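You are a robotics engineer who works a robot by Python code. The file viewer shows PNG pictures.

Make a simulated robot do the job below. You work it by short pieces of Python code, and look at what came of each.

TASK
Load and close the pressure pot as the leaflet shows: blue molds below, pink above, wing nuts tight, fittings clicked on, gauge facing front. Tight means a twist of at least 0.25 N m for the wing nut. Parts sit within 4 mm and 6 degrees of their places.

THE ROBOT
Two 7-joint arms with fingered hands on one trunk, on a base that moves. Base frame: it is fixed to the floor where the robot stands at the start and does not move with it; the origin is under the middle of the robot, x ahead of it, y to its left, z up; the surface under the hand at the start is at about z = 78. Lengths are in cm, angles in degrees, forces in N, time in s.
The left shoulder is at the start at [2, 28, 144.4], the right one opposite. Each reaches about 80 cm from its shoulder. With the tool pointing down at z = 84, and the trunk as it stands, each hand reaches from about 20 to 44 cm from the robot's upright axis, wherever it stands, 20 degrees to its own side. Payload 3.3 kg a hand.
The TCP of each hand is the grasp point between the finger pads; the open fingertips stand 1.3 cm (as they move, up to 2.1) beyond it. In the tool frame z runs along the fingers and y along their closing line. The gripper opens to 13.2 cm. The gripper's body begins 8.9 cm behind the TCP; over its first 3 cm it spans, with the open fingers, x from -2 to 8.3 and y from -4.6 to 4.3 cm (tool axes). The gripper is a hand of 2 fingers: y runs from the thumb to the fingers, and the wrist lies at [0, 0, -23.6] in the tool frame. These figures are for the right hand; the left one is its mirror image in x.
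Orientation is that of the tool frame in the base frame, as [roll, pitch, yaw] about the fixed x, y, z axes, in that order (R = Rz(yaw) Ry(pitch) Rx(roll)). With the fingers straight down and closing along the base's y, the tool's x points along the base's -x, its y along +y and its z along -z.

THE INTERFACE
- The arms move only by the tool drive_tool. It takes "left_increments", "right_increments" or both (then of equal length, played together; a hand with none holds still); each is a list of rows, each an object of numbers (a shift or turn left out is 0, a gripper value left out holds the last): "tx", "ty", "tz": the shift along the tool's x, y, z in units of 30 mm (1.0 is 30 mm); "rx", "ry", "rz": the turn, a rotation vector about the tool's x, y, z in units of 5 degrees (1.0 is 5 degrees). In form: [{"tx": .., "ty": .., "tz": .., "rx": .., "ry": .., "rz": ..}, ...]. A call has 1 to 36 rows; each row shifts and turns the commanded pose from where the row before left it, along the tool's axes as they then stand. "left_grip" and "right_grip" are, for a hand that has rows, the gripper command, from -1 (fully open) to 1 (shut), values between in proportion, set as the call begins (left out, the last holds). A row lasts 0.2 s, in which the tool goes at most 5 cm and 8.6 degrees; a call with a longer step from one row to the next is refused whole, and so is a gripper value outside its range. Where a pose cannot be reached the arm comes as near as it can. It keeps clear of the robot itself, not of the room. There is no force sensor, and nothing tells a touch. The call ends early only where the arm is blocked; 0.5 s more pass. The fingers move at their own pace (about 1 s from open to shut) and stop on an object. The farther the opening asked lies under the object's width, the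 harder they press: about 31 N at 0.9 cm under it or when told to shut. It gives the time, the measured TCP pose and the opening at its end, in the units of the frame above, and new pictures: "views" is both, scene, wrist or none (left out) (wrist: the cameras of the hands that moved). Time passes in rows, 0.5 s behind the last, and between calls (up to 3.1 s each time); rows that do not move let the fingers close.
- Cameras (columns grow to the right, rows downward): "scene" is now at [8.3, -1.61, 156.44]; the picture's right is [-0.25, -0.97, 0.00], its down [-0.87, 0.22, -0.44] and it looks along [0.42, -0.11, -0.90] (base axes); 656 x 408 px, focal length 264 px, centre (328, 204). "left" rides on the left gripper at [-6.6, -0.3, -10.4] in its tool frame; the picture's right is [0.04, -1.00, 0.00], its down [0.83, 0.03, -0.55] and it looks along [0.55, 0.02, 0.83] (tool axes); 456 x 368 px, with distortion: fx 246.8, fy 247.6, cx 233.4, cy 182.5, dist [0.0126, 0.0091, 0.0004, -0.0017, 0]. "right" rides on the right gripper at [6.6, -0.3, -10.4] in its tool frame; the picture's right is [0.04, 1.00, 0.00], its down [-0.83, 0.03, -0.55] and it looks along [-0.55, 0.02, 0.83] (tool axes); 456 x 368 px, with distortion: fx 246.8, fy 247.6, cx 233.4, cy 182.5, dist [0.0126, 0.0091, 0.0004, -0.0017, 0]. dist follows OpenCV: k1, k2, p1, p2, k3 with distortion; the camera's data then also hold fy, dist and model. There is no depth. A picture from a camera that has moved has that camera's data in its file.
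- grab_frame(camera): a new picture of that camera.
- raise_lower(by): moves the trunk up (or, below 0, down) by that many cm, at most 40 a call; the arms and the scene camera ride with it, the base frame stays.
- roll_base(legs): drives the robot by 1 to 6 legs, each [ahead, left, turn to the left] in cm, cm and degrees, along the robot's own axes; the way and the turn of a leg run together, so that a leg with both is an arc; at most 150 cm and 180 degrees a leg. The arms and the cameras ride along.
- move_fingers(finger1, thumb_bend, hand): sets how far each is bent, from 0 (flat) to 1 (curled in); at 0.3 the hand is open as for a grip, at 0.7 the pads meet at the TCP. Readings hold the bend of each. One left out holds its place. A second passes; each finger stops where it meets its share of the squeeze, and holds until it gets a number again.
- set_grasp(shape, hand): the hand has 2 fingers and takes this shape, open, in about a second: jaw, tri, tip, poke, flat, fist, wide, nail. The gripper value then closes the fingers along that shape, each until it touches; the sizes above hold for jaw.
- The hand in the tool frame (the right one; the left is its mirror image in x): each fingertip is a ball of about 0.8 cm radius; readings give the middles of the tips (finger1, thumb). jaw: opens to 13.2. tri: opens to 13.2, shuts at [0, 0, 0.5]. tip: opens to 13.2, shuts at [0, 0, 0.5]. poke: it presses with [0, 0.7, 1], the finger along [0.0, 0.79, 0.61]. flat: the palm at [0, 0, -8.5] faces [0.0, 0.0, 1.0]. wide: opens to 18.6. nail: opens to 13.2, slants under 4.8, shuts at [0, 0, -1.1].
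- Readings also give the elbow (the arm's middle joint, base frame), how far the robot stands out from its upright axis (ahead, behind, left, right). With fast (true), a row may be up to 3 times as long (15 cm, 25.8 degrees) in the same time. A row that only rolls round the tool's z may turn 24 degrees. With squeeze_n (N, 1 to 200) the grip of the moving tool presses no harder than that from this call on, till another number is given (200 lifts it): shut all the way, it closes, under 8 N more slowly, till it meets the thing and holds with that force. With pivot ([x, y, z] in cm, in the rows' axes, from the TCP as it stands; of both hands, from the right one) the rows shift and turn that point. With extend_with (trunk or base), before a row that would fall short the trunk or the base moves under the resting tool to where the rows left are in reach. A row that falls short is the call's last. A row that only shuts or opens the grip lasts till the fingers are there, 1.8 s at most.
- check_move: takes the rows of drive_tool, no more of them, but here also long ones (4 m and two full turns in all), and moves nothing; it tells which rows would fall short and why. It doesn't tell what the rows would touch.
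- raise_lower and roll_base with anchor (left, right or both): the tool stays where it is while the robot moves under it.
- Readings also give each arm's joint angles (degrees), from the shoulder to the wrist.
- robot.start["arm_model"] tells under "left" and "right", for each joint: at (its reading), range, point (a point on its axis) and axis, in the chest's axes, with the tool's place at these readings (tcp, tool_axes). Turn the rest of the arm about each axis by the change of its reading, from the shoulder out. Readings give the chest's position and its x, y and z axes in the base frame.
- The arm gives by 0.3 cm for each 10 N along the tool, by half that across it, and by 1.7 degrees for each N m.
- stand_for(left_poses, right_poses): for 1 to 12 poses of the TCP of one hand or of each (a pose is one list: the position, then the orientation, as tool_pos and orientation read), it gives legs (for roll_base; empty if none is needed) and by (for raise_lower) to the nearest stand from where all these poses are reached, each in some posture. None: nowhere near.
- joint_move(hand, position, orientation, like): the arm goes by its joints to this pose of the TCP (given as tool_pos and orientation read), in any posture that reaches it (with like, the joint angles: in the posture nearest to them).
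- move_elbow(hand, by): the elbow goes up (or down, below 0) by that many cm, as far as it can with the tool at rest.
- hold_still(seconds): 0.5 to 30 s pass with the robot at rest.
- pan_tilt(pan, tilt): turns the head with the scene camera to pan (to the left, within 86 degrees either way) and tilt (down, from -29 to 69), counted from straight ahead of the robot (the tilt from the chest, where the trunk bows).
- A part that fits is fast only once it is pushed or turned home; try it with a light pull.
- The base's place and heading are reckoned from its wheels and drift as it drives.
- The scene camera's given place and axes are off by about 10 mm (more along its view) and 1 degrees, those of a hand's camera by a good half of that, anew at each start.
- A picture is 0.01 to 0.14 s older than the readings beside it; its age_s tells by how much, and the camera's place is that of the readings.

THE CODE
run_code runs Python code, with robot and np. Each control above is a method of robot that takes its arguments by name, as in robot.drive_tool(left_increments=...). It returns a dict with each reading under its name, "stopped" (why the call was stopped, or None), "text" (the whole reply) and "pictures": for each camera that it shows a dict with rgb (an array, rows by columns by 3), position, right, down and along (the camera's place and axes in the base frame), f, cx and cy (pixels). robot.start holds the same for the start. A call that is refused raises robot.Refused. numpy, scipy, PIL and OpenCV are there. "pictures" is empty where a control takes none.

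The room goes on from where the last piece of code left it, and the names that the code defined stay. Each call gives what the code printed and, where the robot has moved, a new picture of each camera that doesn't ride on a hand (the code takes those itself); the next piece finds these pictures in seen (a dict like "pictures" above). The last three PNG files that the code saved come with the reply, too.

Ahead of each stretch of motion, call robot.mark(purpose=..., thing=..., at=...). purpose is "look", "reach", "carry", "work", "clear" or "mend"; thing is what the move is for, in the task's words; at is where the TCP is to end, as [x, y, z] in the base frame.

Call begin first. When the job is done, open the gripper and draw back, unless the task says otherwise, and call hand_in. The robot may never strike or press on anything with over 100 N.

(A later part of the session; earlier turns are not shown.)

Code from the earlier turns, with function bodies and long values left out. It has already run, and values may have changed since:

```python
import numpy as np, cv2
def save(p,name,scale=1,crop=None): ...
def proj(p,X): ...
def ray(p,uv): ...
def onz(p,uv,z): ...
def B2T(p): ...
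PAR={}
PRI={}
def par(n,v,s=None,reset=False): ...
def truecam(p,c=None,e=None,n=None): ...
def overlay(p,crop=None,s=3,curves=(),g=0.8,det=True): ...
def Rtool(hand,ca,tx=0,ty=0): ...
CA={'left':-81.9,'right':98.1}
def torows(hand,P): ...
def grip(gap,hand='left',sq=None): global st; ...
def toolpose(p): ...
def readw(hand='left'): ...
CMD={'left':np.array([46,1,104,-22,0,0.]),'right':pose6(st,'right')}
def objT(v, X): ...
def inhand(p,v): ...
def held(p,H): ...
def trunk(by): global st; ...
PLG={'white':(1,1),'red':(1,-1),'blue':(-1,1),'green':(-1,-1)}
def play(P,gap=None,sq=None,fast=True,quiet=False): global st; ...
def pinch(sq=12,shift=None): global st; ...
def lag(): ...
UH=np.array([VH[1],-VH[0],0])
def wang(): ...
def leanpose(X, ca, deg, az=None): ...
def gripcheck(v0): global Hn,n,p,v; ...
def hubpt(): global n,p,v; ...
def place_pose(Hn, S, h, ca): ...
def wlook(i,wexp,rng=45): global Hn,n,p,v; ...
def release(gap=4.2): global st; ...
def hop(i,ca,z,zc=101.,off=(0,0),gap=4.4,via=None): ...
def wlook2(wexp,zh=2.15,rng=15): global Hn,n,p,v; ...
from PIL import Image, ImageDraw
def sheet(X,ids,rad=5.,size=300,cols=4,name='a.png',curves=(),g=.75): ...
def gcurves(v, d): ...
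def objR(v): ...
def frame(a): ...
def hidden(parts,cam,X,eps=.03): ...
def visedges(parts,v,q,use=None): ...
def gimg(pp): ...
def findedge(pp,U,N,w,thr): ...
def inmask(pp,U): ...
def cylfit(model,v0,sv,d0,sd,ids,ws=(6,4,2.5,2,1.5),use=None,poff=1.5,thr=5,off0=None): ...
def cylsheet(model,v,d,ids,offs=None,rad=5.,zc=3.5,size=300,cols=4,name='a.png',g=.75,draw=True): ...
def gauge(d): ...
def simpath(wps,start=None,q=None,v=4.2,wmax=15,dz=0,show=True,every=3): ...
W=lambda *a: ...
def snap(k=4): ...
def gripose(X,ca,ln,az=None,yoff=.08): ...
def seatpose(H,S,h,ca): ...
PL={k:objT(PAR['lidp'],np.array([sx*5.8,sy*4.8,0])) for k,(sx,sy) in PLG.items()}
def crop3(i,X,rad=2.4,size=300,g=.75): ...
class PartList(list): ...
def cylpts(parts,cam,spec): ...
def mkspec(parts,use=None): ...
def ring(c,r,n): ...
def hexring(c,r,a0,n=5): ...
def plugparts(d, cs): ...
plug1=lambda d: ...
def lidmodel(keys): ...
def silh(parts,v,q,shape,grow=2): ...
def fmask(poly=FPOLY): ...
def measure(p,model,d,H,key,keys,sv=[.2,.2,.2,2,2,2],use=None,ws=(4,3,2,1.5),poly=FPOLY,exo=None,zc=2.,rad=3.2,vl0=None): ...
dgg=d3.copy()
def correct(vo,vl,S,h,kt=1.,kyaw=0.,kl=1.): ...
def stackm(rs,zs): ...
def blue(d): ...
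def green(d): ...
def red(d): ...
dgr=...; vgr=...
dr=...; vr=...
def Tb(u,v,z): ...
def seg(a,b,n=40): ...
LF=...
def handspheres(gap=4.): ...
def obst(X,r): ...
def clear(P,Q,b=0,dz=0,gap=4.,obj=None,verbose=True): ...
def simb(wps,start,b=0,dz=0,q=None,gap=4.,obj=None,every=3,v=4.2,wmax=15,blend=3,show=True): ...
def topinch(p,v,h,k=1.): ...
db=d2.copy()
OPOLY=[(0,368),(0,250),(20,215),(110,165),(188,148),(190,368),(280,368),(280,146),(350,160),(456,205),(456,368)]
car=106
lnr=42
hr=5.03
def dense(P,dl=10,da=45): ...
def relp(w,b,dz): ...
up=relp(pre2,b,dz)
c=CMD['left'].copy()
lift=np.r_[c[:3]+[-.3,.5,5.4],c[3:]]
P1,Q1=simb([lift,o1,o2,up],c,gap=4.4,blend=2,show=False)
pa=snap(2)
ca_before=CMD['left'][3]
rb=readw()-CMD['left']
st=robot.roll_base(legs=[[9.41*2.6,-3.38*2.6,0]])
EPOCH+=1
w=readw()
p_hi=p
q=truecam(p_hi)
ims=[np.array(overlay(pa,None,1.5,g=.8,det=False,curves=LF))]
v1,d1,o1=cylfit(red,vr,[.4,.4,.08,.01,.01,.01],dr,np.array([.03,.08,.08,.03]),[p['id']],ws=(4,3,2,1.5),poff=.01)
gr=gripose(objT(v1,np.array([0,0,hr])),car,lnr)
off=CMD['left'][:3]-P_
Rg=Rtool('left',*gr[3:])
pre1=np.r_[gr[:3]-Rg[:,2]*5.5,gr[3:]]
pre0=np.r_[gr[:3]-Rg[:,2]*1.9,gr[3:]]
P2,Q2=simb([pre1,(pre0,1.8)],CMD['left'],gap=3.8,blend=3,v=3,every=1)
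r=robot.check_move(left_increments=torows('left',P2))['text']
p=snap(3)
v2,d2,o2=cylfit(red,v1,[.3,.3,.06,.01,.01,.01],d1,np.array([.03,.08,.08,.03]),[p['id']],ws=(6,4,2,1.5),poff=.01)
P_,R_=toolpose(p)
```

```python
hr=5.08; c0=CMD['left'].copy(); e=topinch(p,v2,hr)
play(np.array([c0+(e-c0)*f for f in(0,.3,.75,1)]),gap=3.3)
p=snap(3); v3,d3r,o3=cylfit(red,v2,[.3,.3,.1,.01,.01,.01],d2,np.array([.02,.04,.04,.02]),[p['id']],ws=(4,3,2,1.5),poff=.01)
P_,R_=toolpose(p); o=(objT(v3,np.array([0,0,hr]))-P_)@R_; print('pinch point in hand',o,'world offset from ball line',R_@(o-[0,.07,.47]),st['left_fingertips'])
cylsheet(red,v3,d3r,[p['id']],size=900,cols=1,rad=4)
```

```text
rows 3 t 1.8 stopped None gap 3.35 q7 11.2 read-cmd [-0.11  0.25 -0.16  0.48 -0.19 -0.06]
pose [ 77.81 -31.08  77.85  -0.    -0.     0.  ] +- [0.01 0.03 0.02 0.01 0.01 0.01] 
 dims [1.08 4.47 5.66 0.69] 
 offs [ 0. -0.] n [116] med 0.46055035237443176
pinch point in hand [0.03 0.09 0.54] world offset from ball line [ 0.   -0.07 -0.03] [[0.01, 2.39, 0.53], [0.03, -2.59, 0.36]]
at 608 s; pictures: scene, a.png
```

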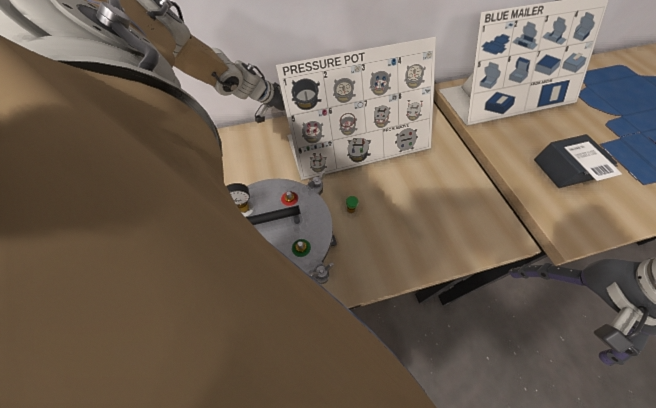

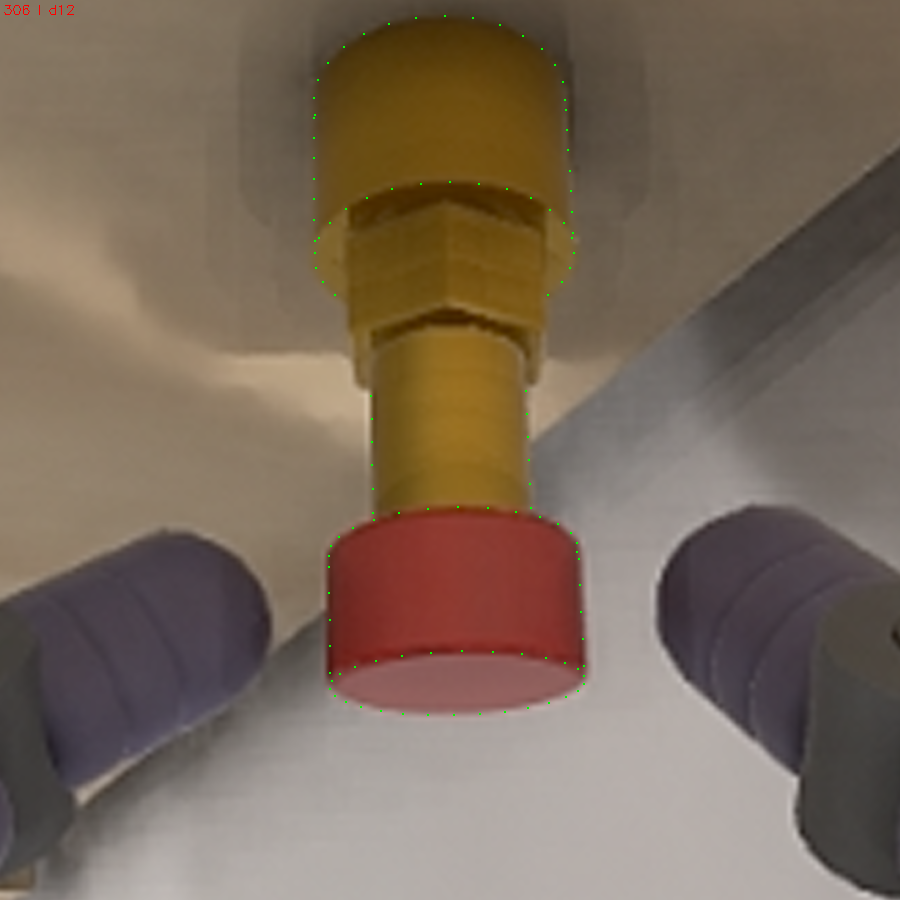

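```python
dr=d3r.copy(); pinch(24)
def heldfit(model,d,v0,h,sv=[.2,.2,.15,.01,3,3],k=2,size=700):
    global p
    p=snap(k); v,_,_=cylfit(model,v0 if not isinstance(v0,tuple) else held(p,v0),sv,d,np.full(len(d),1e-3),[p['id']],ws=(4,3,2,1.5),poff=.01)
    P_,R_=toolpose(p); o=(objT(v,np.array([0,0,h]))-P_)@R_; tips=np.array(st['left_fingertips']); print('pinch point in hand',o,'world offset from ball line',R_@(o-tips.mean(0)-[0,.07,0]),tips.tolist(),st['time_s'])
    cylsheet(model,v,d,[p['id']],size=size,cols=1,rad=4,zc=3); return v,inhand(p,v)
v4,HR=heldfit(red,dr,v3,hr)
```

```text
pinch gap 1.89 608.9
pose [ 77.8  -30.93  77.9   -0.     0.5    0.27] +- [0.01 0.02 0.01 0.01 0.23 0.12] 
 dims [1.08 4.47 5.66 0.69] 
 offs [-0. -0.] n [116] med 0.4068477190656644
pinch point in hand [0.04 0.01 0.43] world offset from ball line [ 0.05 -0.03  0.05] [[-0.01, 1.5, 0.44], [-0.03, -1.55, 0.45]] 608.9
at 609 s; pictures: scene, a.png
```

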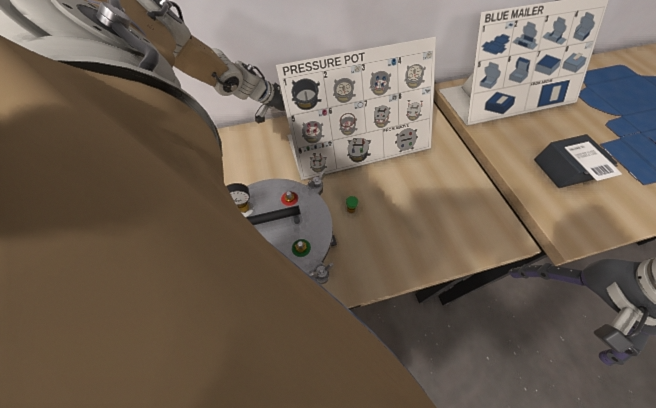

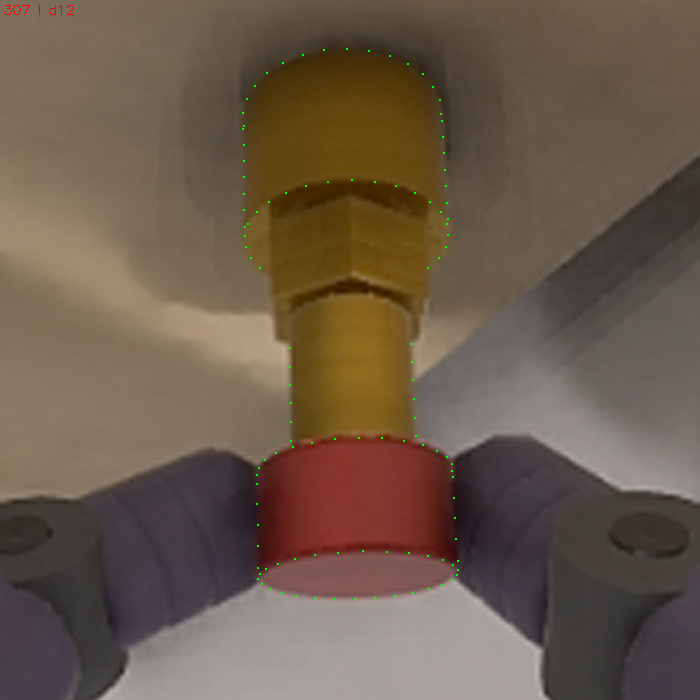

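```python
c=CMD['left'].copy(); Rg=Rtool('left',*c[3:])
P2,Q2=simb([c+[0,0,1.2,0,0,0],np.r_[c[:3]-Rg[:,2]*5.5,c[3:]],np.r_[Tb(75.5,-2,91),c[3:]]],c,gap=1.9,obj=HR,blend=2,v=3,every=2)
r=robot.check_move(left_increments=torows('left',P2))['text']; assert 'every row' in r,r
robot.mark(purpose='carry',thing='red fitting',at=[41.3,-14.1,99.1])
play(P2); v5,HR2=heldfit(red,dr,HR,hr)
s=CMD['left']+[0,0,14,0,0,0]
for cap in(-15,-35):
    g1=place_pose(HR2,PL['red'],2.8,cap); mid=place_pose(HR2,Tb(57,-2,99.5),0,40); m2=place_pose(HR2,PL['red']+2.5*UH,4.6,cap+8)
    P3,Q3=simb([mid,m2,(g1,1.6)],s,dz=14,gap=1.9,obj=HR2,every=2)
    Ps=P3.copy(); Ps[:,2]-=14; print(robot.check_move(left_increments=torows('left',Ps))['text'].split('\n')[0])
```

```text
[[  78.  -31.   83.  106.   42.   73.  -99.   54.    8.   13.   11.    0.   60.   -3.  121.]
 [  77.  -29.   86.  106.   44.   80.  -99.   65.    7.   10.    9.    0.   61.   -0.  123.]
 [  76.  -25.   88.  106.   43.   91. -101.   79.   10.    7.    7.    0.   61.    4.  127.]
 [  74.  -20.   90.  106.   40.   99. -105.   89.   17.    5.    6.    0.   61.    6.  130.]
 [  74.  -17.   91.  106.   39.  103. -108.   93.   21.    5.    5.    0.   60.    8.  132.]]
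   clear: [('obj-table', -0.6, 0), ('hand-wall', 2.6, 0), ('hand-leaf', 3.6, 1), ('arm-leaf', 4.2, 1), ('hand-table', 4.2, 0), ('obj-wall', 4.4, 0)]
rows 8 t 2.1 stopped None gap 1.86 q7 4.6 read-cmd [-0.2   0.06  0.01 -0.16 -0.15  0.53]
pose [ 73.56 -17.53  85.65  -0.36   0.47   0.11] +- [0.01 0.02 0.01 0.01 0.23 0.12] 
 dims [1.08 4.47 5.66 0.69] 
 offs [ 0. -0.] n [116] med 0.4489860728365107
pinch point in hand [0.03 0.01 0.43] world offset from ball line [ 0.04 -0.02  0.05] [[-0.01, 1.5, 0.44], [-0.03, -1.55, 0.45]] 611.0
[[  74.  -17.  105.  106.   41.  103. -109.   93.   20.    5.    5.    0.   60.    8.  146.]
 [  71.  -17.  105.   96.   38.  105. -105.   95.   15.   11.   -4.    0.   60.    8.  147.]
 [  65.  -15.  105.   74.   33.  106.  -99.   97.    8.   23.  -22.    0.   60.    8.  148.]
 [  59.  -14.  105.   51.   28.  105.  -94.   97.    3.   36.  -42.    0.   60.    7.  147.]
 [  52.  -14.  104.   27.   24.  101.  -80.  100.  -17.   38.  -65.    0.   61.    6.  146.]
 [  47.  -14.  103.    4.   31.   89.  -69.   99.  -50.   33.  -86.    0.   61.    2.  141.]
 [  42.  -14.  102.  -12.   38.   77.  -70.   96.  -65.   28.  -98.    0.   61.   -2.  136.]
 [  42.  -14.  101.  -15.   39.   74.  -71.   95.  -67.   27. -100.    0.   60.   -2.  136.]]
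   clear: [('obj-pot', 2.1, 13), ('obj-nut', 3.3, 12), ('obj-bar', 3.6, 13), ('hand-gauge', 4.4, 13), ('hand-bar', 4.8, 13)]
every row is in reach
[[  74.  -17.  105.  106.   41.  103. -109.   93.   20.    5.    5.    0.   60.    8.  146.]
 [  71.  -17.  105.   95.   38.  105. -105.   95.   15.   11.   -4.    0.   60.    8.  147.]
 [  64.  -15.  105.   72.   33.  106.  -98.   97.    7.   24.  -24.    0.   60.    8.  148.]
 [  58.  -14.  105.   47.   28.  104.  -93.   97.    2.   38.  -44.    0.   61.    7.  147.]
 [  53.  -14.  104.   22.   24.  100.  -76.  100.  -25.   36.  -69.    0.   61.    5.  146.]
 [  48.  -14.  104.   -2.   33.   87.  -64.   97.  -61.   29.  -93.    0.   61.    2.  140.]
 [  44.  -15.  103.  -25.   51.   70.  -76.   88.  -81.   27. -112.    0.   60.   -5.  136.]
 [  41.  -14.  101.  -35.   55.   63.  -83.   87.  -81.   25. -116.    0.   59.   -9.  134.]]
   clear: [('obj-pot', 2.1, 14), ('obj-nut', 3.3, 13), ('obj-bar', 3.6, 14), ('hand-bar', 4.3, 14), ('hand-gauge', 5.0, 14)]
every row is in reach
at 611 s; pictures: scene, a.png
```

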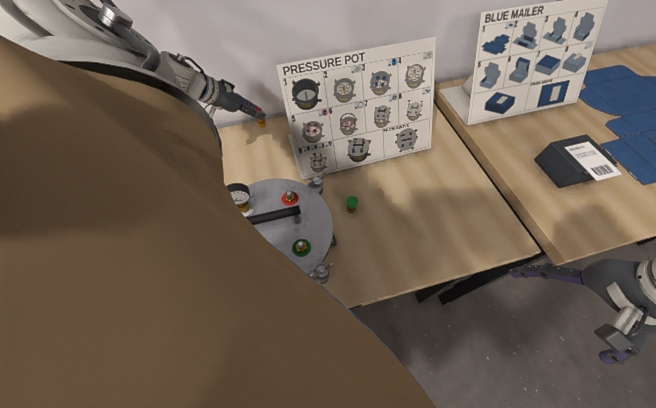

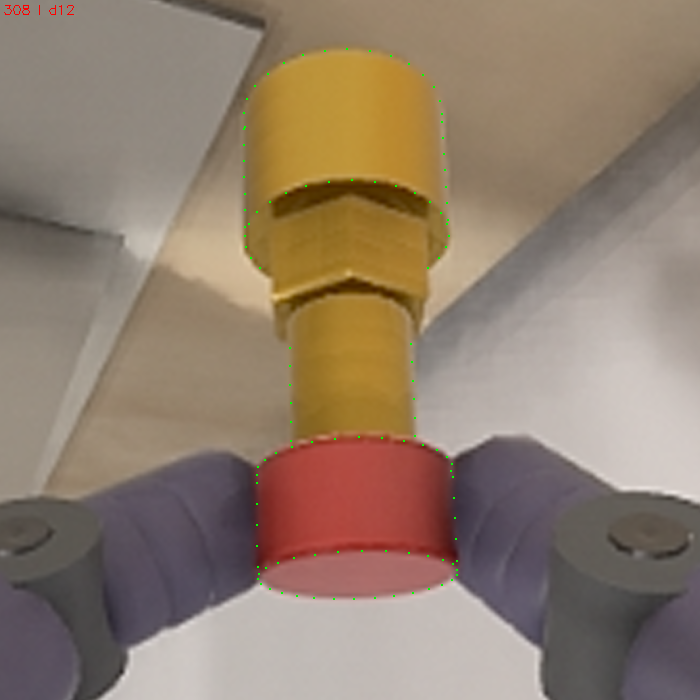

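```python
trunk(14); c=CMD['left'].copy(); cap=-12
g1=place_pose(HR2,PL['red'],2.9,cap)
wps=[place_pose(HR2,Tb(66,-1.8,99.6),0,73),place_pose(HR2,Tb(57,-2.4,99.3),0,40),place_pose(HR2,Tb(50.5,-4.2,98.5),0,12),place_pose(HR2,PL['red']+1.6*UH,4.4,cap+4),(g1,1.6)]
P3,Q3=simb(wps,c,gap=1.9,obj=HR2,show=False)
r=robot.check_move(left_increments=torows('left',P3))['text']; assert 'every row' in r,r
play(P3)
p=snap(); vh=held(p,HR2); lm=lidmodel(['red','green'])
save(overlay(p,None,2,g=.8,det=False,curves=[visedges(lm(None),PAR['lidp'],truecam(p))[1],visedges(red(dr),vh,truecam(p))[1]]),'b.png')
```

```text
t=613.2 left [ 73.35 -17.23 104.85 105.81 -40.52 -11.05] gap 1.86 tips [[-0.01, 1.5, 0.44], [-0.03, -1.55, 0.45]] q [17.8, 101.9, -95.4, 92.7, 29.6, 3.8, 9.0] elbow [60.34, 6.01, 146.43] chest z 143.46 
   trunk moved 14.170000000000016 chest [4.34, -2.19, 143.46] [[0.149, -0.9888, -0.003], [0.9888, 0.1491, -0.0027], [0.0032, -0.0026, 1.0]] read-cmd [-0.21 -0.08 -0.15 -0.16 -0.15  0.53] right [0.81, -42.6, 111.56]
   clear: [('obj-pot', 2.2, 13), ('obj-nut', 3.4, 12), ('obj-bar', 3.6, 13), ('hand-gauge', 4.4, 13), ('hand-bar', 5.0, 13)]
rows 13 t 3.2 stopped None gap 1.85 q7 -100.4 read-cmd [-0.11  0.02  0.14 -0.43  0.04  0.37]
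at 616 s; pictures: scene, b.png
```

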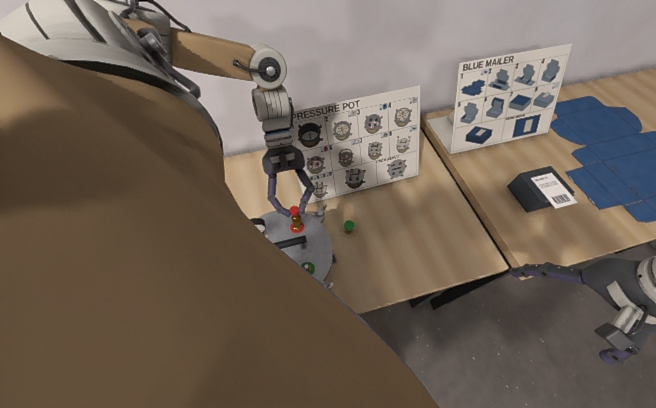

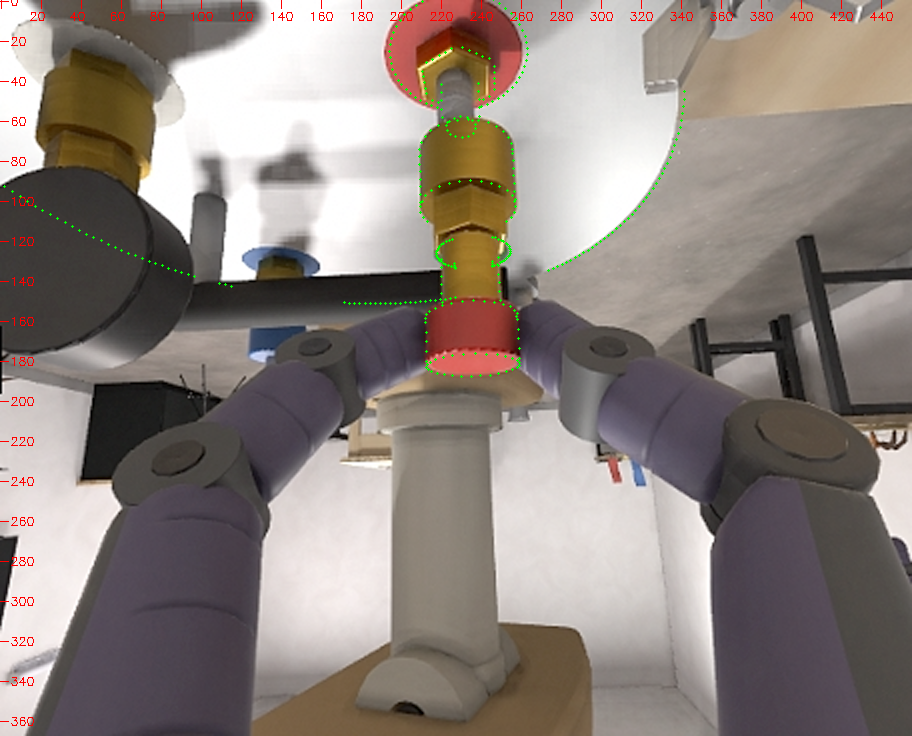

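```python
_lm0=lidmodel; MOUNT={'white':(gauge,dgg,[0]),'blue':(blue,db,[0])}
def lidmodel(keys):
    m0=_lm0(keys)
    def m(d):
        P=m0(d)
        for k,(mod,dd,use) in MOUNT.items():
            o=np.array([PLG[k][0]*5.8,PLG[k][1]*4.8,.72]); n0=len(P); P+=[(np.array(c_)+o,a,r,h) for c_,a,r,h in mod(dd)]
            if k in keys: P.use+=[n0+j for j in use]
        return P
    return m
KEYS=['red','white','blue','green']
vo,vl,S,HR3=measure(p,red,dr,HR2,'red',KEYS,sv=[.2,.2,.2,.01,2,2],zc=0.5); print(HR3[0])
Xl=visedges(lidmodel(KEYS)(None),vl,truecam(p))[1]; save(overlay(p,(0,0,380,200),3,g=.9,det=False,curves=[Xl[inmask(p,proj(truecam(p),Xl))]]),'b.png')
```

```text
pose [  41.27  -14.26   95.85 -118.7    -0.06    1.47] +- [0.02 0.01 0.01 0.01 0.12 0.22] 
 dims [1.08 4.47 5.66 0.69] 
 offs [0. 0.] n [116] med 0.4527884359532599
pose [ 36.51  -8.13  92.96 -11.39   0.2   -0.15] +- [0.01 0.01 0.01 0.04 0.04 0.04] 
 dims [0.] 
 offs [0. 0.] n [287] med 0.3393953061916547
>> foot - plug (world) [ 0.02 -0.27  2.9 ] along plug axis: lateral [ 0.03 -0.26 -0.  ] tilt vec deg [1.62 0.26] yaw diff -107.3 read-cmd [-0.11  0.02  0.14 -0.43  0.04  0.37]
[-3.42 -0.04  4.19]
at 616 s; pictures: a.png, b.png
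```

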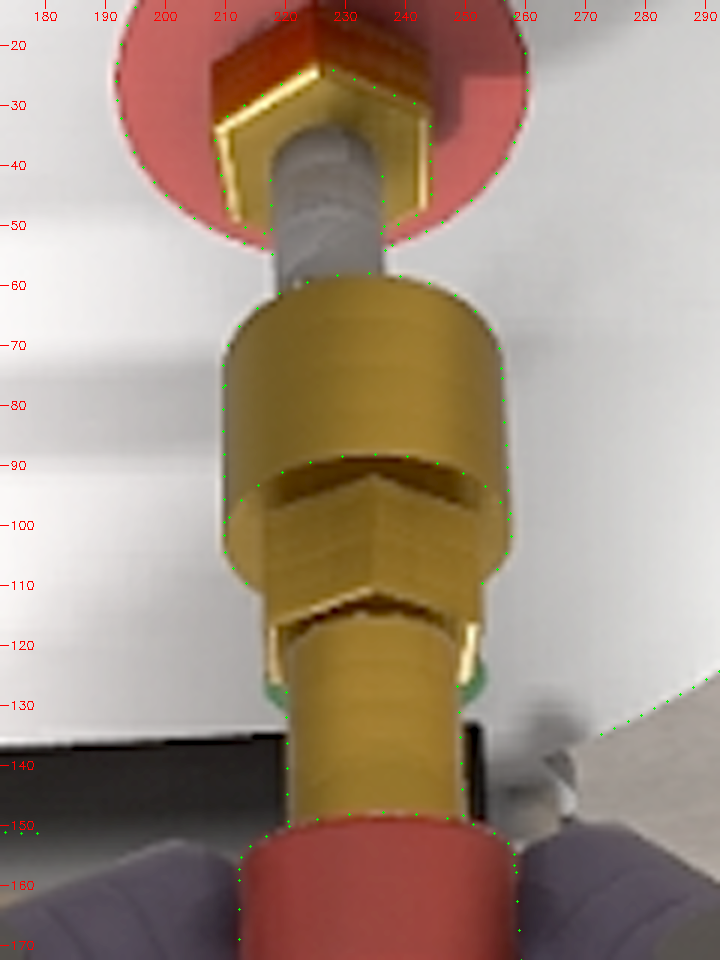

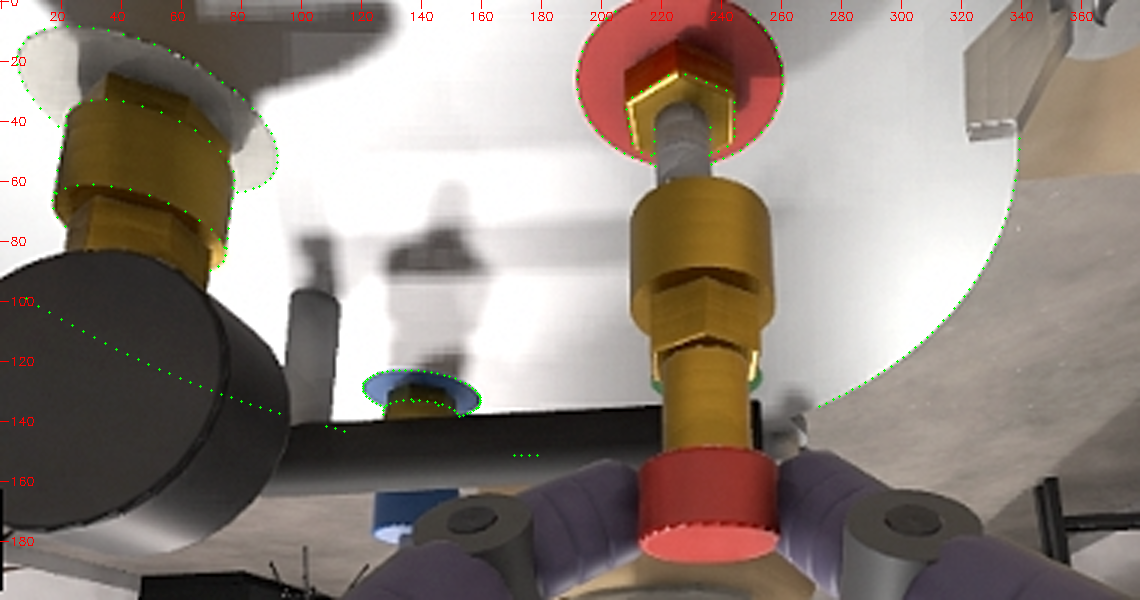

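```python
c0=CMD['left'].copy(); e=correct(vo,vl,S,2.32,kt=.85); print(e-c0)
play(np.array([c0,c0+(e-c0)*[.6,.6,.4,.6,.6,.6],e]))
p=snap(3); vo,vl,S,HR3=measure(p,red,dr,HR3,'red',KEYS,sv=[.2,.2,.2,.01,2,2],zc=0.5,vl0=vl); print(HR3[0])
```

```text
[-0.16  0.24 -0.58  0.19  0.13 -1.35]
rows 2 t 0.8 stopped None gap 1.85 q7 -99.2 read-cmd [-0.14  0.11  0.13 -0.28  0.38  0.5 ]
pose [  41.14  -13.78   95.39 -118.58    0.54    0.63] +- [0.02 0.01 0.01 0.01 0.12 0.22] 
 dims [1.08 4.47 5.66 0.69] 
 offs [0. 0.] n [116] med 0.4236575728299473
pose [ 36.43  -8.08  93.08 -11.27   0.15   0.03] +- [0.01 0.   0.01 0.04 0.04 0.04] 
 dims [0.] 
 offs [-0.  0.] n [301] med 0.32326819148628716
>> foot - plug (world) [-0.03  0.14  2.33] along plug axis: lateral [-0.03  0.14  0.  ] tilt vec deg [ 0.6  -0.39] yaw diff -107.3 read-cmd [-0.14  0.11  0.13 -0.28  0.38  0.5 ]
[-3.42 -0.04  4.19]
at 617 s; pictures: scene, a.png
```

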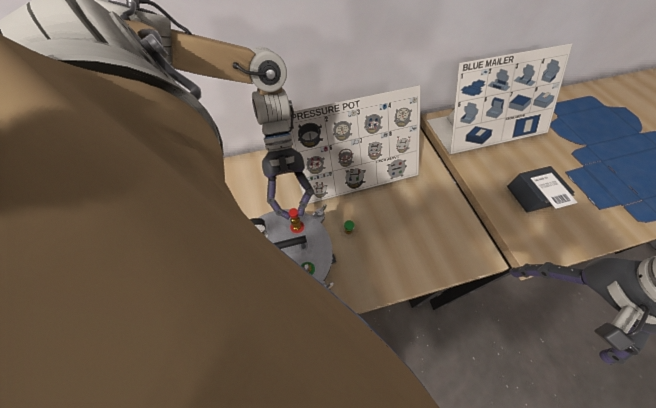

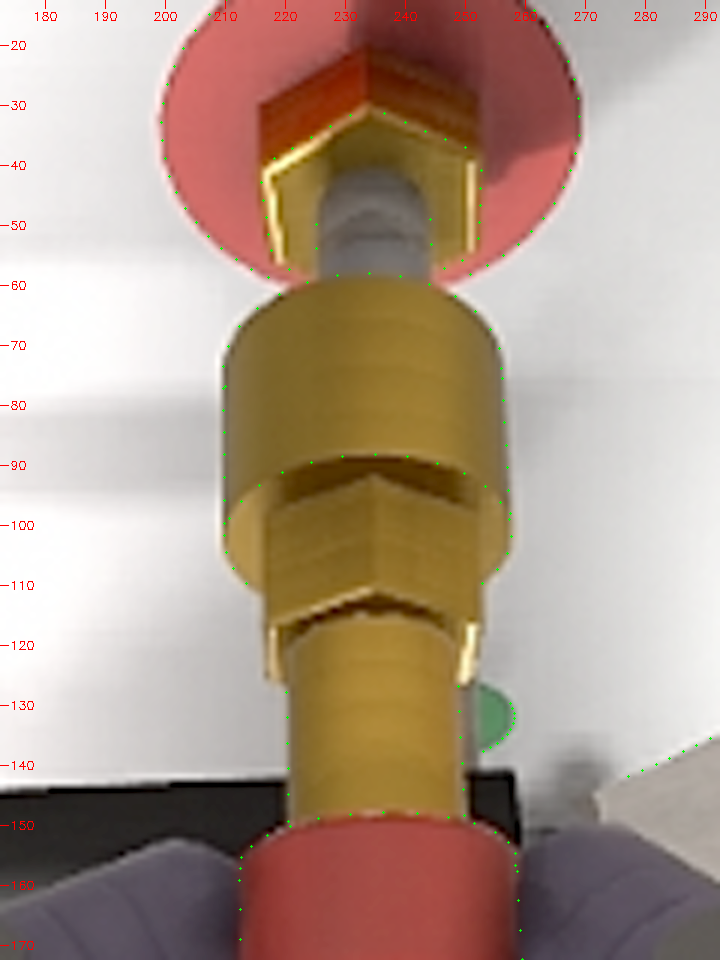

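```python
c0=CMD['left'].copy(); e=correct(vo,vl,S,1.6,kt=0,kl=.6); print(e-c0)
play(np.array([c0,c0+(e-c0)*[1,1,.15,1,1,1],c0+(e-c0)*[1,1,.6,1,1,1],e]))
p=snap(3); vo,vl,S,HR3=measure(p,red,dr,HR3,'red',KEYS,sv=[.2,.2,.2,.01,2,2],zc=0.5,vl0=vl); print(HR3[0])
```

```text
[ 0.02 -0.08 -0.73  0.   -0.   -0.  ]
rows 3 t 1.0 stopped None gap 1.86 q7 -100.3 read-cmd [-0.18  0.09  0.15 -0.28  0.38  0.5 ]
pose [  41.04  -13.89   94.79 -118.46    0.26    0.61] +- [0.02 0.01 0.01 0.01 0.12 0.23] 
 dims [1.08 4.47 5.66 0.69] 
 offs [-0.  0.] n [115] med 0.3931035218833384
pose [ 36.33  -8.12  93.1  -11.18   0.15  -0.09] +- [0.01 0.   0.   0.04 0.04 0.04] 
 dims [0.] 
 offs [-0.  0.] n [291] med 0.30239322184159834
>> foot - plug (world) [-0.05  0.06  1.7 ] along plug axis: lateral [-0.05  0.06  0.  ] tilt vec deg [ 0.7  -0.11] yaw diff -107.3 read-cmd [-0.18  0.09  0.15 -0.28  0.38  0.5 ]
[-3.41 -0.05  4.2 ]
at 619 s; pictures: scene, a.png
```

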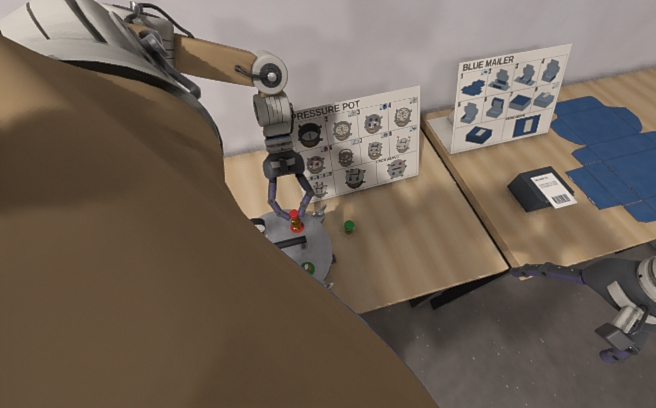

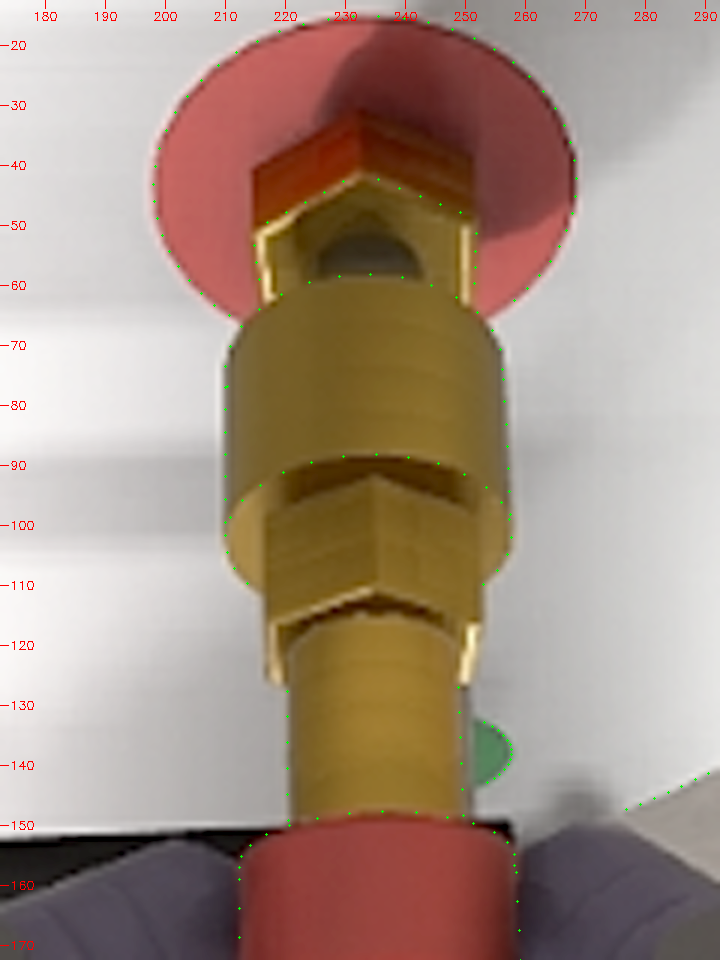

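```python
robot.mark(purpose='work',thing='red fitting',at=[41.5,-14.1,99.0])
c0=CMD['left'].copy(); e=c0+[0,-.03,-1.45,0,0,0]
play(np.array([c0+(e-c0)*f for f in(0,.25,.55,.82,1)]))
p=snap(3); vo,vl,S,HR3=measure(p,red,dr,HR3,'red',KEYS,sv=[.2,.2,.2,.01,2,2],zc=1.5,vl0=vl); print(HR3[0],st['left_fingertips'])
```

```text
rows 4 t 1.9 stopped None gap 1.9 q7 -102.8 read-cmd [-0.34  0.19  0.5  -0.33  0.14  0.75]
pose [  41.14  -13.89   93.7  -118.67   -0.04   -0.12] +- [0.01 0.01 0.01 0.01 0.12 0.22] 
 dims [1.08 4.47 5.66 0.69] 
 offs [0. 0.] n [116] med 0.41228302330590233
pose [ 36.48  -8.07  93.04 -11.26   0.02  -0.19] +- [0.01 0.01 0.   0.04 0.03 0.04] 
 dims [-0.] 
 offs [-0.  0.] n [247] med 0.28165252273423036
>> foot - plug (world) [-0.09  0.02  0.66] along plug axis: lateral [-0.09  0.02 -0.  ] tilt vec deg [0.07 0.06] yaw diff -107.4 read-cmd [-0.34  0.19  0.5  -0.33  0.14  0.75]
[-3.39 -0.04  4.07] [[-0.01, 1.5, 0.44], [0.0, -1.58, 0.3]]
at 620 s; pictures: scene, a.png
```

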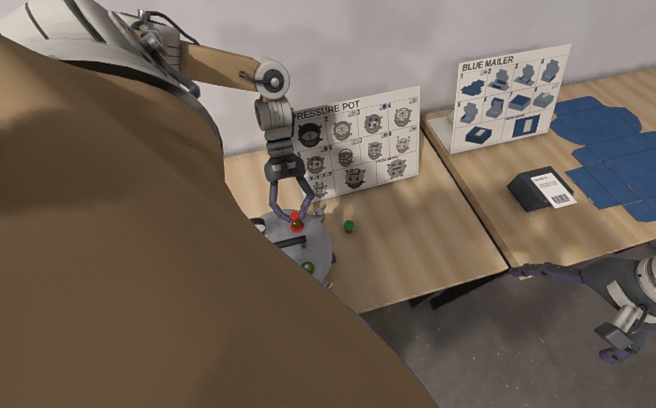

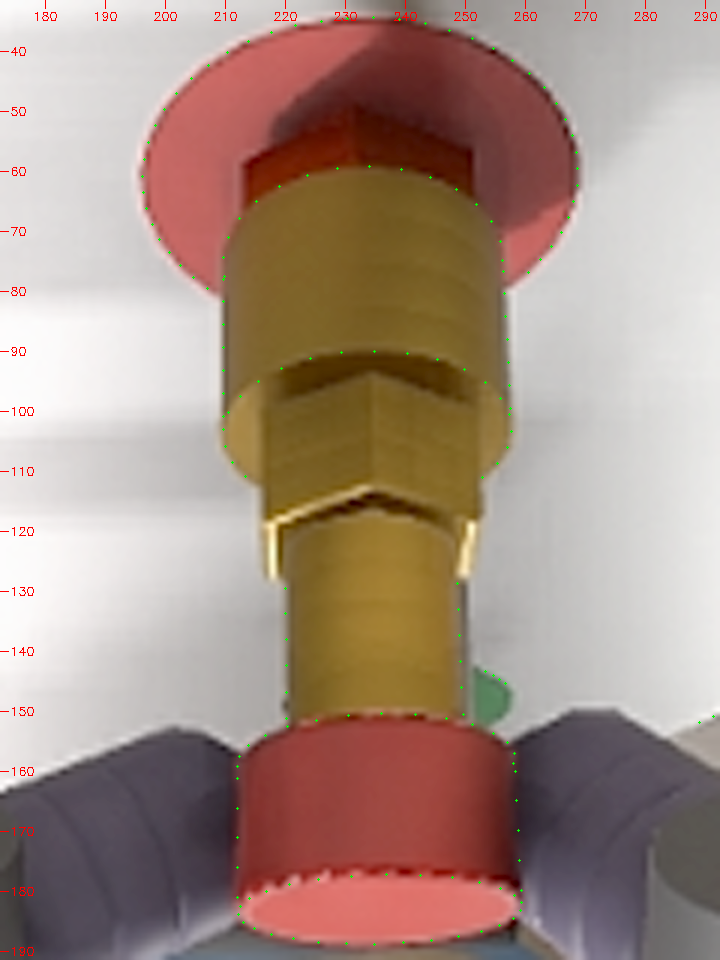

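```python
c0=CMD['left'].copy(); e=c0+[0,0,.70,0,0,0]
play(np.array([c0,c0+(e-c0)*.55,e]))
p=snap(3); vo,vl,S,HR3=measure(p,red,dr,HR3,'red',KEYS,sv=[.2,.2,.2,.01,2,2],zc=1.5,vl0=vl); print(HR3[0],st['left_fingertips'])
```

```text
rows 2 t 0.6 stopped None gap 1.88 q7 -101.9 read-cmd [-0.27 -0.02 -0.08 -0.32  0.53  0.67]
pose [  40.94  -13.91   93.79 -118.62   -0.16   -0.04] +- [0.02 0.01 0.01 0.01 0.12 0.22] 
 dims [1.08 4.47 5.66 0.69] 
 offs [0. 0.] n [116] med 0.47684224780090867
pose [ 36.28  -8.09  93.12 -11.22   0.01  -0.14] +- [0.01 0.01 0.   0.04 0.04 0.04] 
 dims [-0.] 
 offs [-0.  0.] n [254] med 0.27244638589386005
>> foot - plug (world) [-0.09  0.02  0.66] along plug axis: lateral [-0.09  0.02 -0.  ] tilt vec deg [0.1  0.16] yaw diff -107.4 read-cmd [-0.27 -0.02 -0.08 -0.32  0.53  0.67]
[-3.44 -0.05  4.17] [[-0.01, 1.5, 0.44], [0.0, -1.58, 0.3]]
at 621 s; pictures: scene, a.png
```

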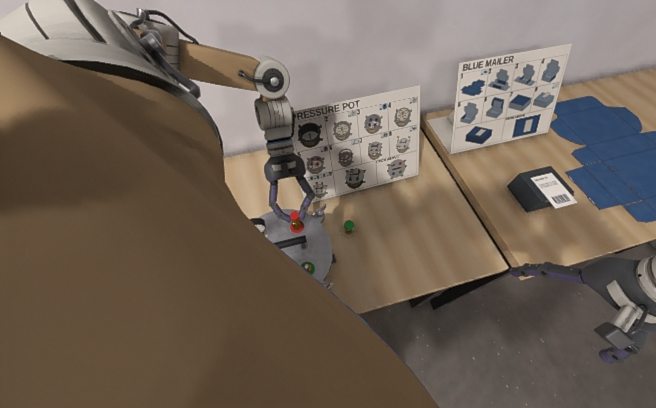

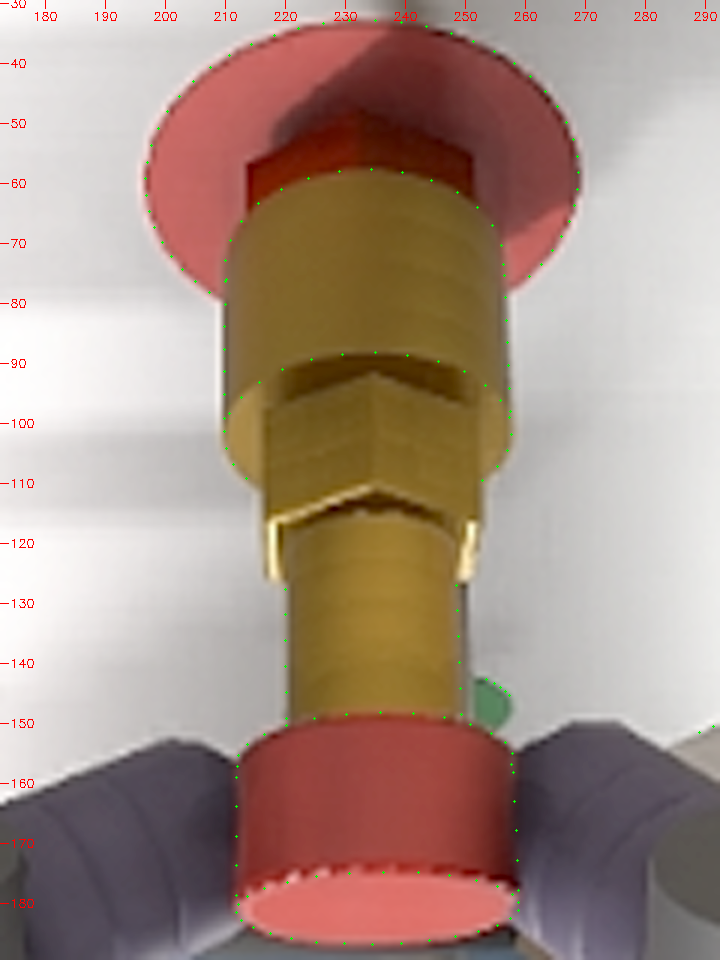

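```python
robot.mark(purpose='clear',thing='red fitting',at=[44.,-15.,103.])
grip(4.7,sq=200)
p=snap(3); vo,vl,S,Hx=measure(p,red,dr,HR3,'red',KEYS,sv=[.3,.3,.3,.01,2,2],zc=1.5,vl0=vl,poly=OPOLY); print(Hx[0],Hx[0]-HR3[0])
MOUNT['red']=(red,dr,[0]); DONE=[('blue',6.15,1.3),('red',5.7,1.2)]
c=CMD['left'].copy()
for dz,ca,ln,cap in((-8,-50,8,-55),(0,-50,8,-55),(-8,-65,8,-65)):
    print('dz',dz,'ca',ca)
    gg=gripose(objT(vgr,np.array([0,0,3.9])),ca,ln); pg=gripose(PL['green']+[0,0,.7+3.9],cap,ln)
    pre=gg+np.r_[-Rtool('left',*gg[3:])[:,2]*2.6,0,0,0]; up=pre-[0,0,dz,0,0,0]
    lift=np.r_[c[:3]-Rtool('left',*c[3:])[:,2]*3.4+[0,0,1],c[3:]]
    P1,Q1=simb([lift,np.r_[42,-28,101.5,ca+8,gg[4:]*.8+c[4:]*.2],np.r_[up[:2],95,up[3:]],up] if up[2]<94 else [lift,np.r_[42,-28,101.5,ca+8,gg[4:]],up],c,gap=4.7)
    print(robot.check_move(left_increments=torows('left',P1))['text'].split('\n')[0])
    P2,Q2=simb([gg],pre,dz=dz,q=Q1[-1,4:11],gap=4.7)
    s=gg-[0,0,dz,0,0,0]
    P3,Q3=simb([np.r_[38,-28,98,ca,gg[4:]],np.r_[32,-19,102,cap,pg[4:]],pg+[0,-1.5,3.6,0,0,0],pg+[0,0,2.1,0,0,0],pg],s,q=Q2[-1,4:11],gap=2.6)
```

```text
t=622.1 left [ 41.21 -13.78  99.3  -12.08   9.51  40.51] gap 4.69 tips [[0.02, 3.22, 0.49], [0.07, -3.22, 0.5]] q [14.8, 70.6, -43.0, 94.3, -72.7, 20.0, -101.5] elbow [59.54, -0.6, 133.12] chest z 143.33 
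pose [  41.12  -13.91   93.74 -118.52    0.05    0.2 ] +- [0.02 0.01 0.01 0.01 0.12 0.23] 
 dims [1.08 4.47 5.66 0.69] 
 offs [ 0. -0.] n [116] med 0.46922126455407953
pose [ 36.44  -8.09  93.08 -11.2    0.12  -0.05] +- [0.01 0.01 0.   0.04 0.04 0.04] 
 dims [-0.] 
 offs [-0.  0.] n [246] med 0.2837634907825839
>> foot - plug (world) [-0.08  0.01  0.67] along plug axis: lateral [-0.08  0.01 -0.  ] tilt vec deg [0.25 0.07] yaw diff -107.3 read-cmd [-0.23  0.21  0.15 -0.24  0.25  0.42]
[-3.54 -0.05  4.28] [-0.1  0.   0.1]
dz -8 ca -50
[[  41.  -14.   99.  -12.   16.   70.  -43.   92.  -74.   20. -102.    0.   59.   -1.  132.]
 [  43.  -18.  102.  -20.   30.   69.  -46.   96.  -81.   14. -102.    0.   60.   -3.  134.]
 [  41.  -29.   99.  -45.   59.   49.  -76.   90.  -81.   -8. -107.    0.   55.  -15.  133.]
 [  40.  -30.   93.  -50.   56.   40.  -82.   77.  -73.  -14. -116.    0.   52.  -17.  130.]]
   clear: [('hand-red', 1.1, 0), ('hand-gauge', 2.4, 0), ('hand-nut', 2.8, 0), ('hand-bar', 4.1, 0), ('hand-pot', 4.9, 0)]
every row is in reach
[[  40.  -30.   85.  -50.   56.   40.  -82.   77.  -73.  -14. -116.    0.   52.  -17.  122.]
 [  40.  -30.   82.  -50.   54.   38.  -83.   73.  -69.  -14. -119.    0.   51.  -17.  121.]]
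   clear: [('hand-table', 2.9, 3), ('hand-nut', 3.2, 0)]
[[  40.  -30.   90.  -50.   54.   38.  -83.   73.  -69.  -14. -119.    0.   51.  -17.  129.]
 [  38.  -28.   97.  -50.   58.   44.  -80.   93.  -80.  -16. -104.    0.   53.  -16.  132.]
 [  32.  -19.  102.  -55.   68.   45.  -94.  127.  -81.  -17.  -73.    0.   54.  -17.  135.]
 [  30.  -12.   99.  -55.   61.   41. -103.  137.  -79.  -31.  -61.    0.   52.  -17.  131.]
 [  30.  -12.   98.  -55.   60.   42. -104.  134.  -77.  -33.  -64.    0.   52.  -17.  131.]]
   clear: [('hand-nut', 1.9, 10), ('hand-bar', 2.2, 10), ('hand-pot', 3.7, 10)]
dz 0 ca -50
[[  41.  -14.   99.  -12.   16.   70.  -43.   92.  -74.   20. -102.    0.   59.   -1.  132.]
 [  43.  -18.  102.  -20.   30.   69.  -46.   96.  -81.   14. -102.    0.   60.   -3.  134.]
 [  41.  -29.   99.  -45.   59.   49.  -76.   90.  -81.   -8. -107.    0.   55.  -15.  133.]
 [  40.  -30.   88.  -50.   53.   36.  -85.   66.  -65.  -13. -123.    0.   50.  -17.  128.]
 [  40.  -30.   85.  -50.   50.   31.  -87.   56.  -60.  -11. -129.    0.   48.  -18.  127.]]
   clear: [('hand-red', 1.1, 0), ('hand-gauge', 2.4, 0), ('hand-nut', 2.8, 0), ('hand-bar', 4.1, 0), ('hand-pot', 4.9, 0)]
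every row is in reach
[[  40.  -30.   85.  -50.   50.   31.  -87.   56.  -60.  -11. -129.    0.   48.  -18.  127.]
 [  40.  -30.   82.  -50.   48.   27.  -89.   47.  -56.   -8. -132.    0.   46.  -18.  125.]]
   clear: [('hand-table', 2.9, 3), ('hand-nut', 3.2, 0)]
[[  40.  -30.   82.  -50.   48.   27.  -89.   47.  -56.   -8. -132.    0.   46.  -18.  125.]
 [  39.  -29.   89.  -50.   52.   38.  -85.   73.  -67.  -15. -119.    0.   50.  -17.  128.]
 [  36.  -26.   99.  -51.   62.   46.  -84.  106.  -81.  -15.  -93.    0.   54.  -16.  133.]
 [  31.  -16.  102.  -55.   68.   43.  -98.  135.  -81.  -21.  -63.    0.   53.  -18.  134.]
 [  30.  -12.   98.  -55.   60.   42. -104.  134.  -77.  -33.  -64.    0.   52.  -17.  131.]]
   clear: [('hand-nut', 1.9, 12), ('hand-bar', 2.2, 12), ('hand-table', 2.9, 0), ('hand-pot', 3.7, 12)]
dz -8 ca -65
[[  41.  -14.   99.  -12.   16.   70.  -43.   92.  -74.   20. -102.    0.   59.   -1.  132.]
 [  43.  -18.  102.  -25.   31.   69.  -47.   97.  -81.   13. -105.    0.   60.   -3.  134.]
 [  41.  -29.   99.  -59.   62.   49.  -80.   90.  -81.   -7. -120.    0.   55.  -15.  134.]
 [  40.  -30.   93.  -65.   59.   38.  -86.   76.  -73.  -13. -129.    0.   51.  -18.  131.]]
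   clear: [('hand-red', 1.1, 0), ('hand-gauge', 2.4, 0), ('hand-nut', 2.8, 0), ('hand-bar', 4.1, 0), ('hand-pot', 4.9, 0)]
every row is in reach
[[  40.  -30.   85.  -65.   59.   38.  -86.   76.  -73.  -13. -129.    0.   51.  -18.  123.]
 [  40.  -30.   82.  -65.   56.   36.  -88.   72.  -69.  -14. -132.    0.   50.  -18.  122.]]
   clear: [('hand-table', 2.9, 3), ('hand-nut', 4.0, 3)]
[[  40.  -30.   90.  -65.   56.   36.  -88.   72.  -69.  -14. -132.    0.   50.  -18.  130.]
 [  38.  -28.   97.  -65.   61.   42.  -84.   92.  -80.  -15. -116.    0.   52.  -17.  132.]
 [  32.  -19.  102.  -65.   70.   43.  -96.  126.  -81.  -16.  -82.    0.   53.  -18.  135.]
 [  30.  -12.   99.  -65.   63.   39. -106.  136.  -79.  -30.  -68.    0.   51.  -18.  132.]
 [  30.  -12.   98.  -65.   62.   39. -106.  134.  -77.  -32.  -71.    0.   51.  -18.  131.]]
   clear: [('hand-nut', 1.8, 10), ('hand-bar', 1.9, 10), ('hand-pot', 3.7, 10)]
at 622 s; pictures: scene, a.png
```

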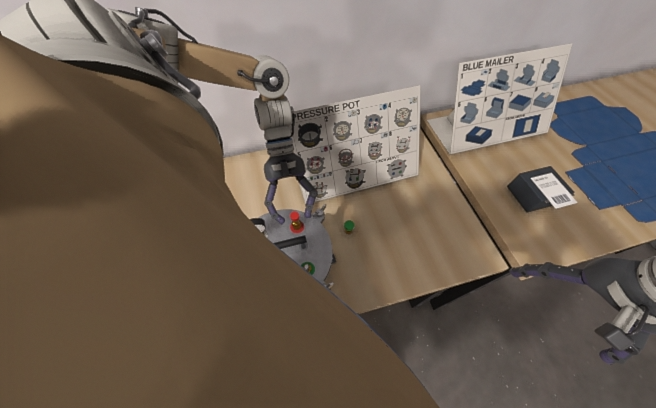

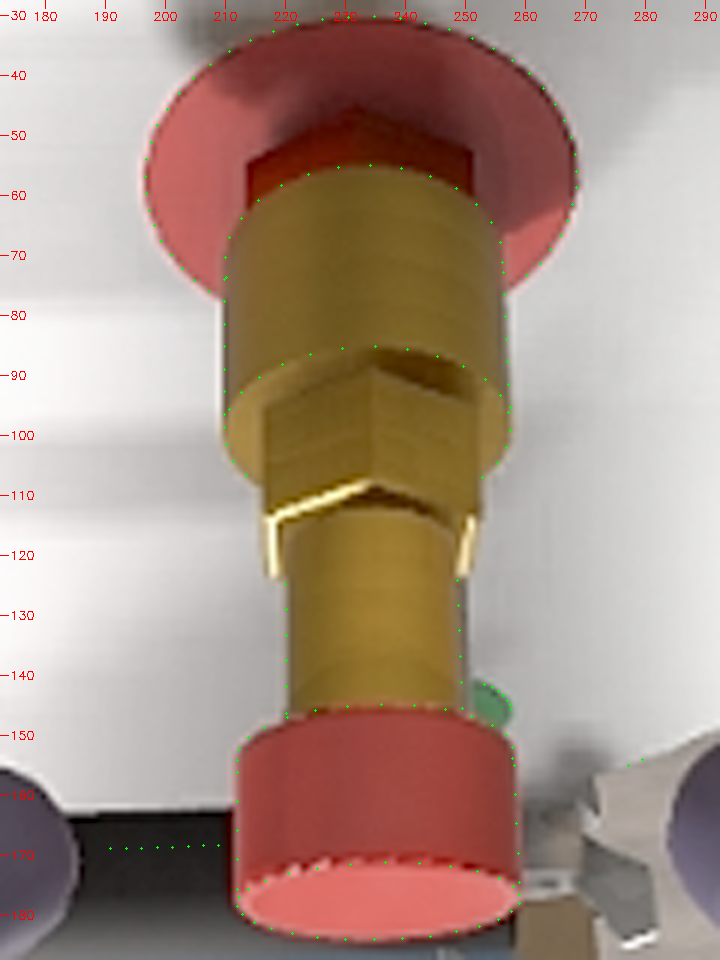

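```python
ca=-58; ln=11
gg=gripose(objT(vgr,np.array([0,0,3.9])),ca,ln); pre=gg+np.r_[-Rtool('left',*gg[3:])[:,2]*2.4,0,0,0]
lift=np.r_[c[:3]-Rtool('left',*c[3:])[:,2]*3.4+[0,0,1],c[3:]]
P1,Q1=simb([lift,np.r_[42,-29,100.5,ca+8,gg[4:]*.8+c[4:]*.2],np.r_[pre[:2]+[.4,-1.],93,pre[3:]],(pre,2.2)],c,gap=4.7,show=False)
r=robot.check_move(left_increments=torows('left',P1))['text']; assert 'every row' in r,r
robot.mark(purpose='reach',thing='green fitting',at=[float(x) for x in gg[:3]])
play(P1)
p=snap(3); v1,d1,o1=cylfit(green,vgr,[.4,.4,.1,.01,.01,.01],dgr,np.array([.02,.05,.05]),[p['id']],ws=(8,6,4,2,1.5),poff=.01)
P_,R_=toolpose(p); print('pinch point in hand',(objT(v1,np.array([0,0,3.9]))-P_)@R_)
cylsheet(green,v1,d1,[p['id']],size=800,cols=1,rad=5,zc=3)
```

```text
clear: [('hand-red', 1.1, 0), ('hand-gauge', 2.4, 0), ('hand-nut', 2.8, 0), ('hand-bar', 4.1, 0), ('hand-pot', 4.9, 0)]
rows 12 t 2.8 stopped None gap 4.72 q7 -130.5 read-cmd [-0.2   0.01  0.15 -0.24  0.38  0.52]
pose [ 40.04 -29.45  77.86   0.    -0.    -0.  ] +- [0.02 0.03 0.06 0.01 0.01 0.01] 
 dims [1.58 3.34 4.43] 
 offs [-0.  0.] n [114] med 0.3333749980625954
pinch point in hand [0.12 0.37 3.17]
at 625 s; pictures: scene, a.png
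```

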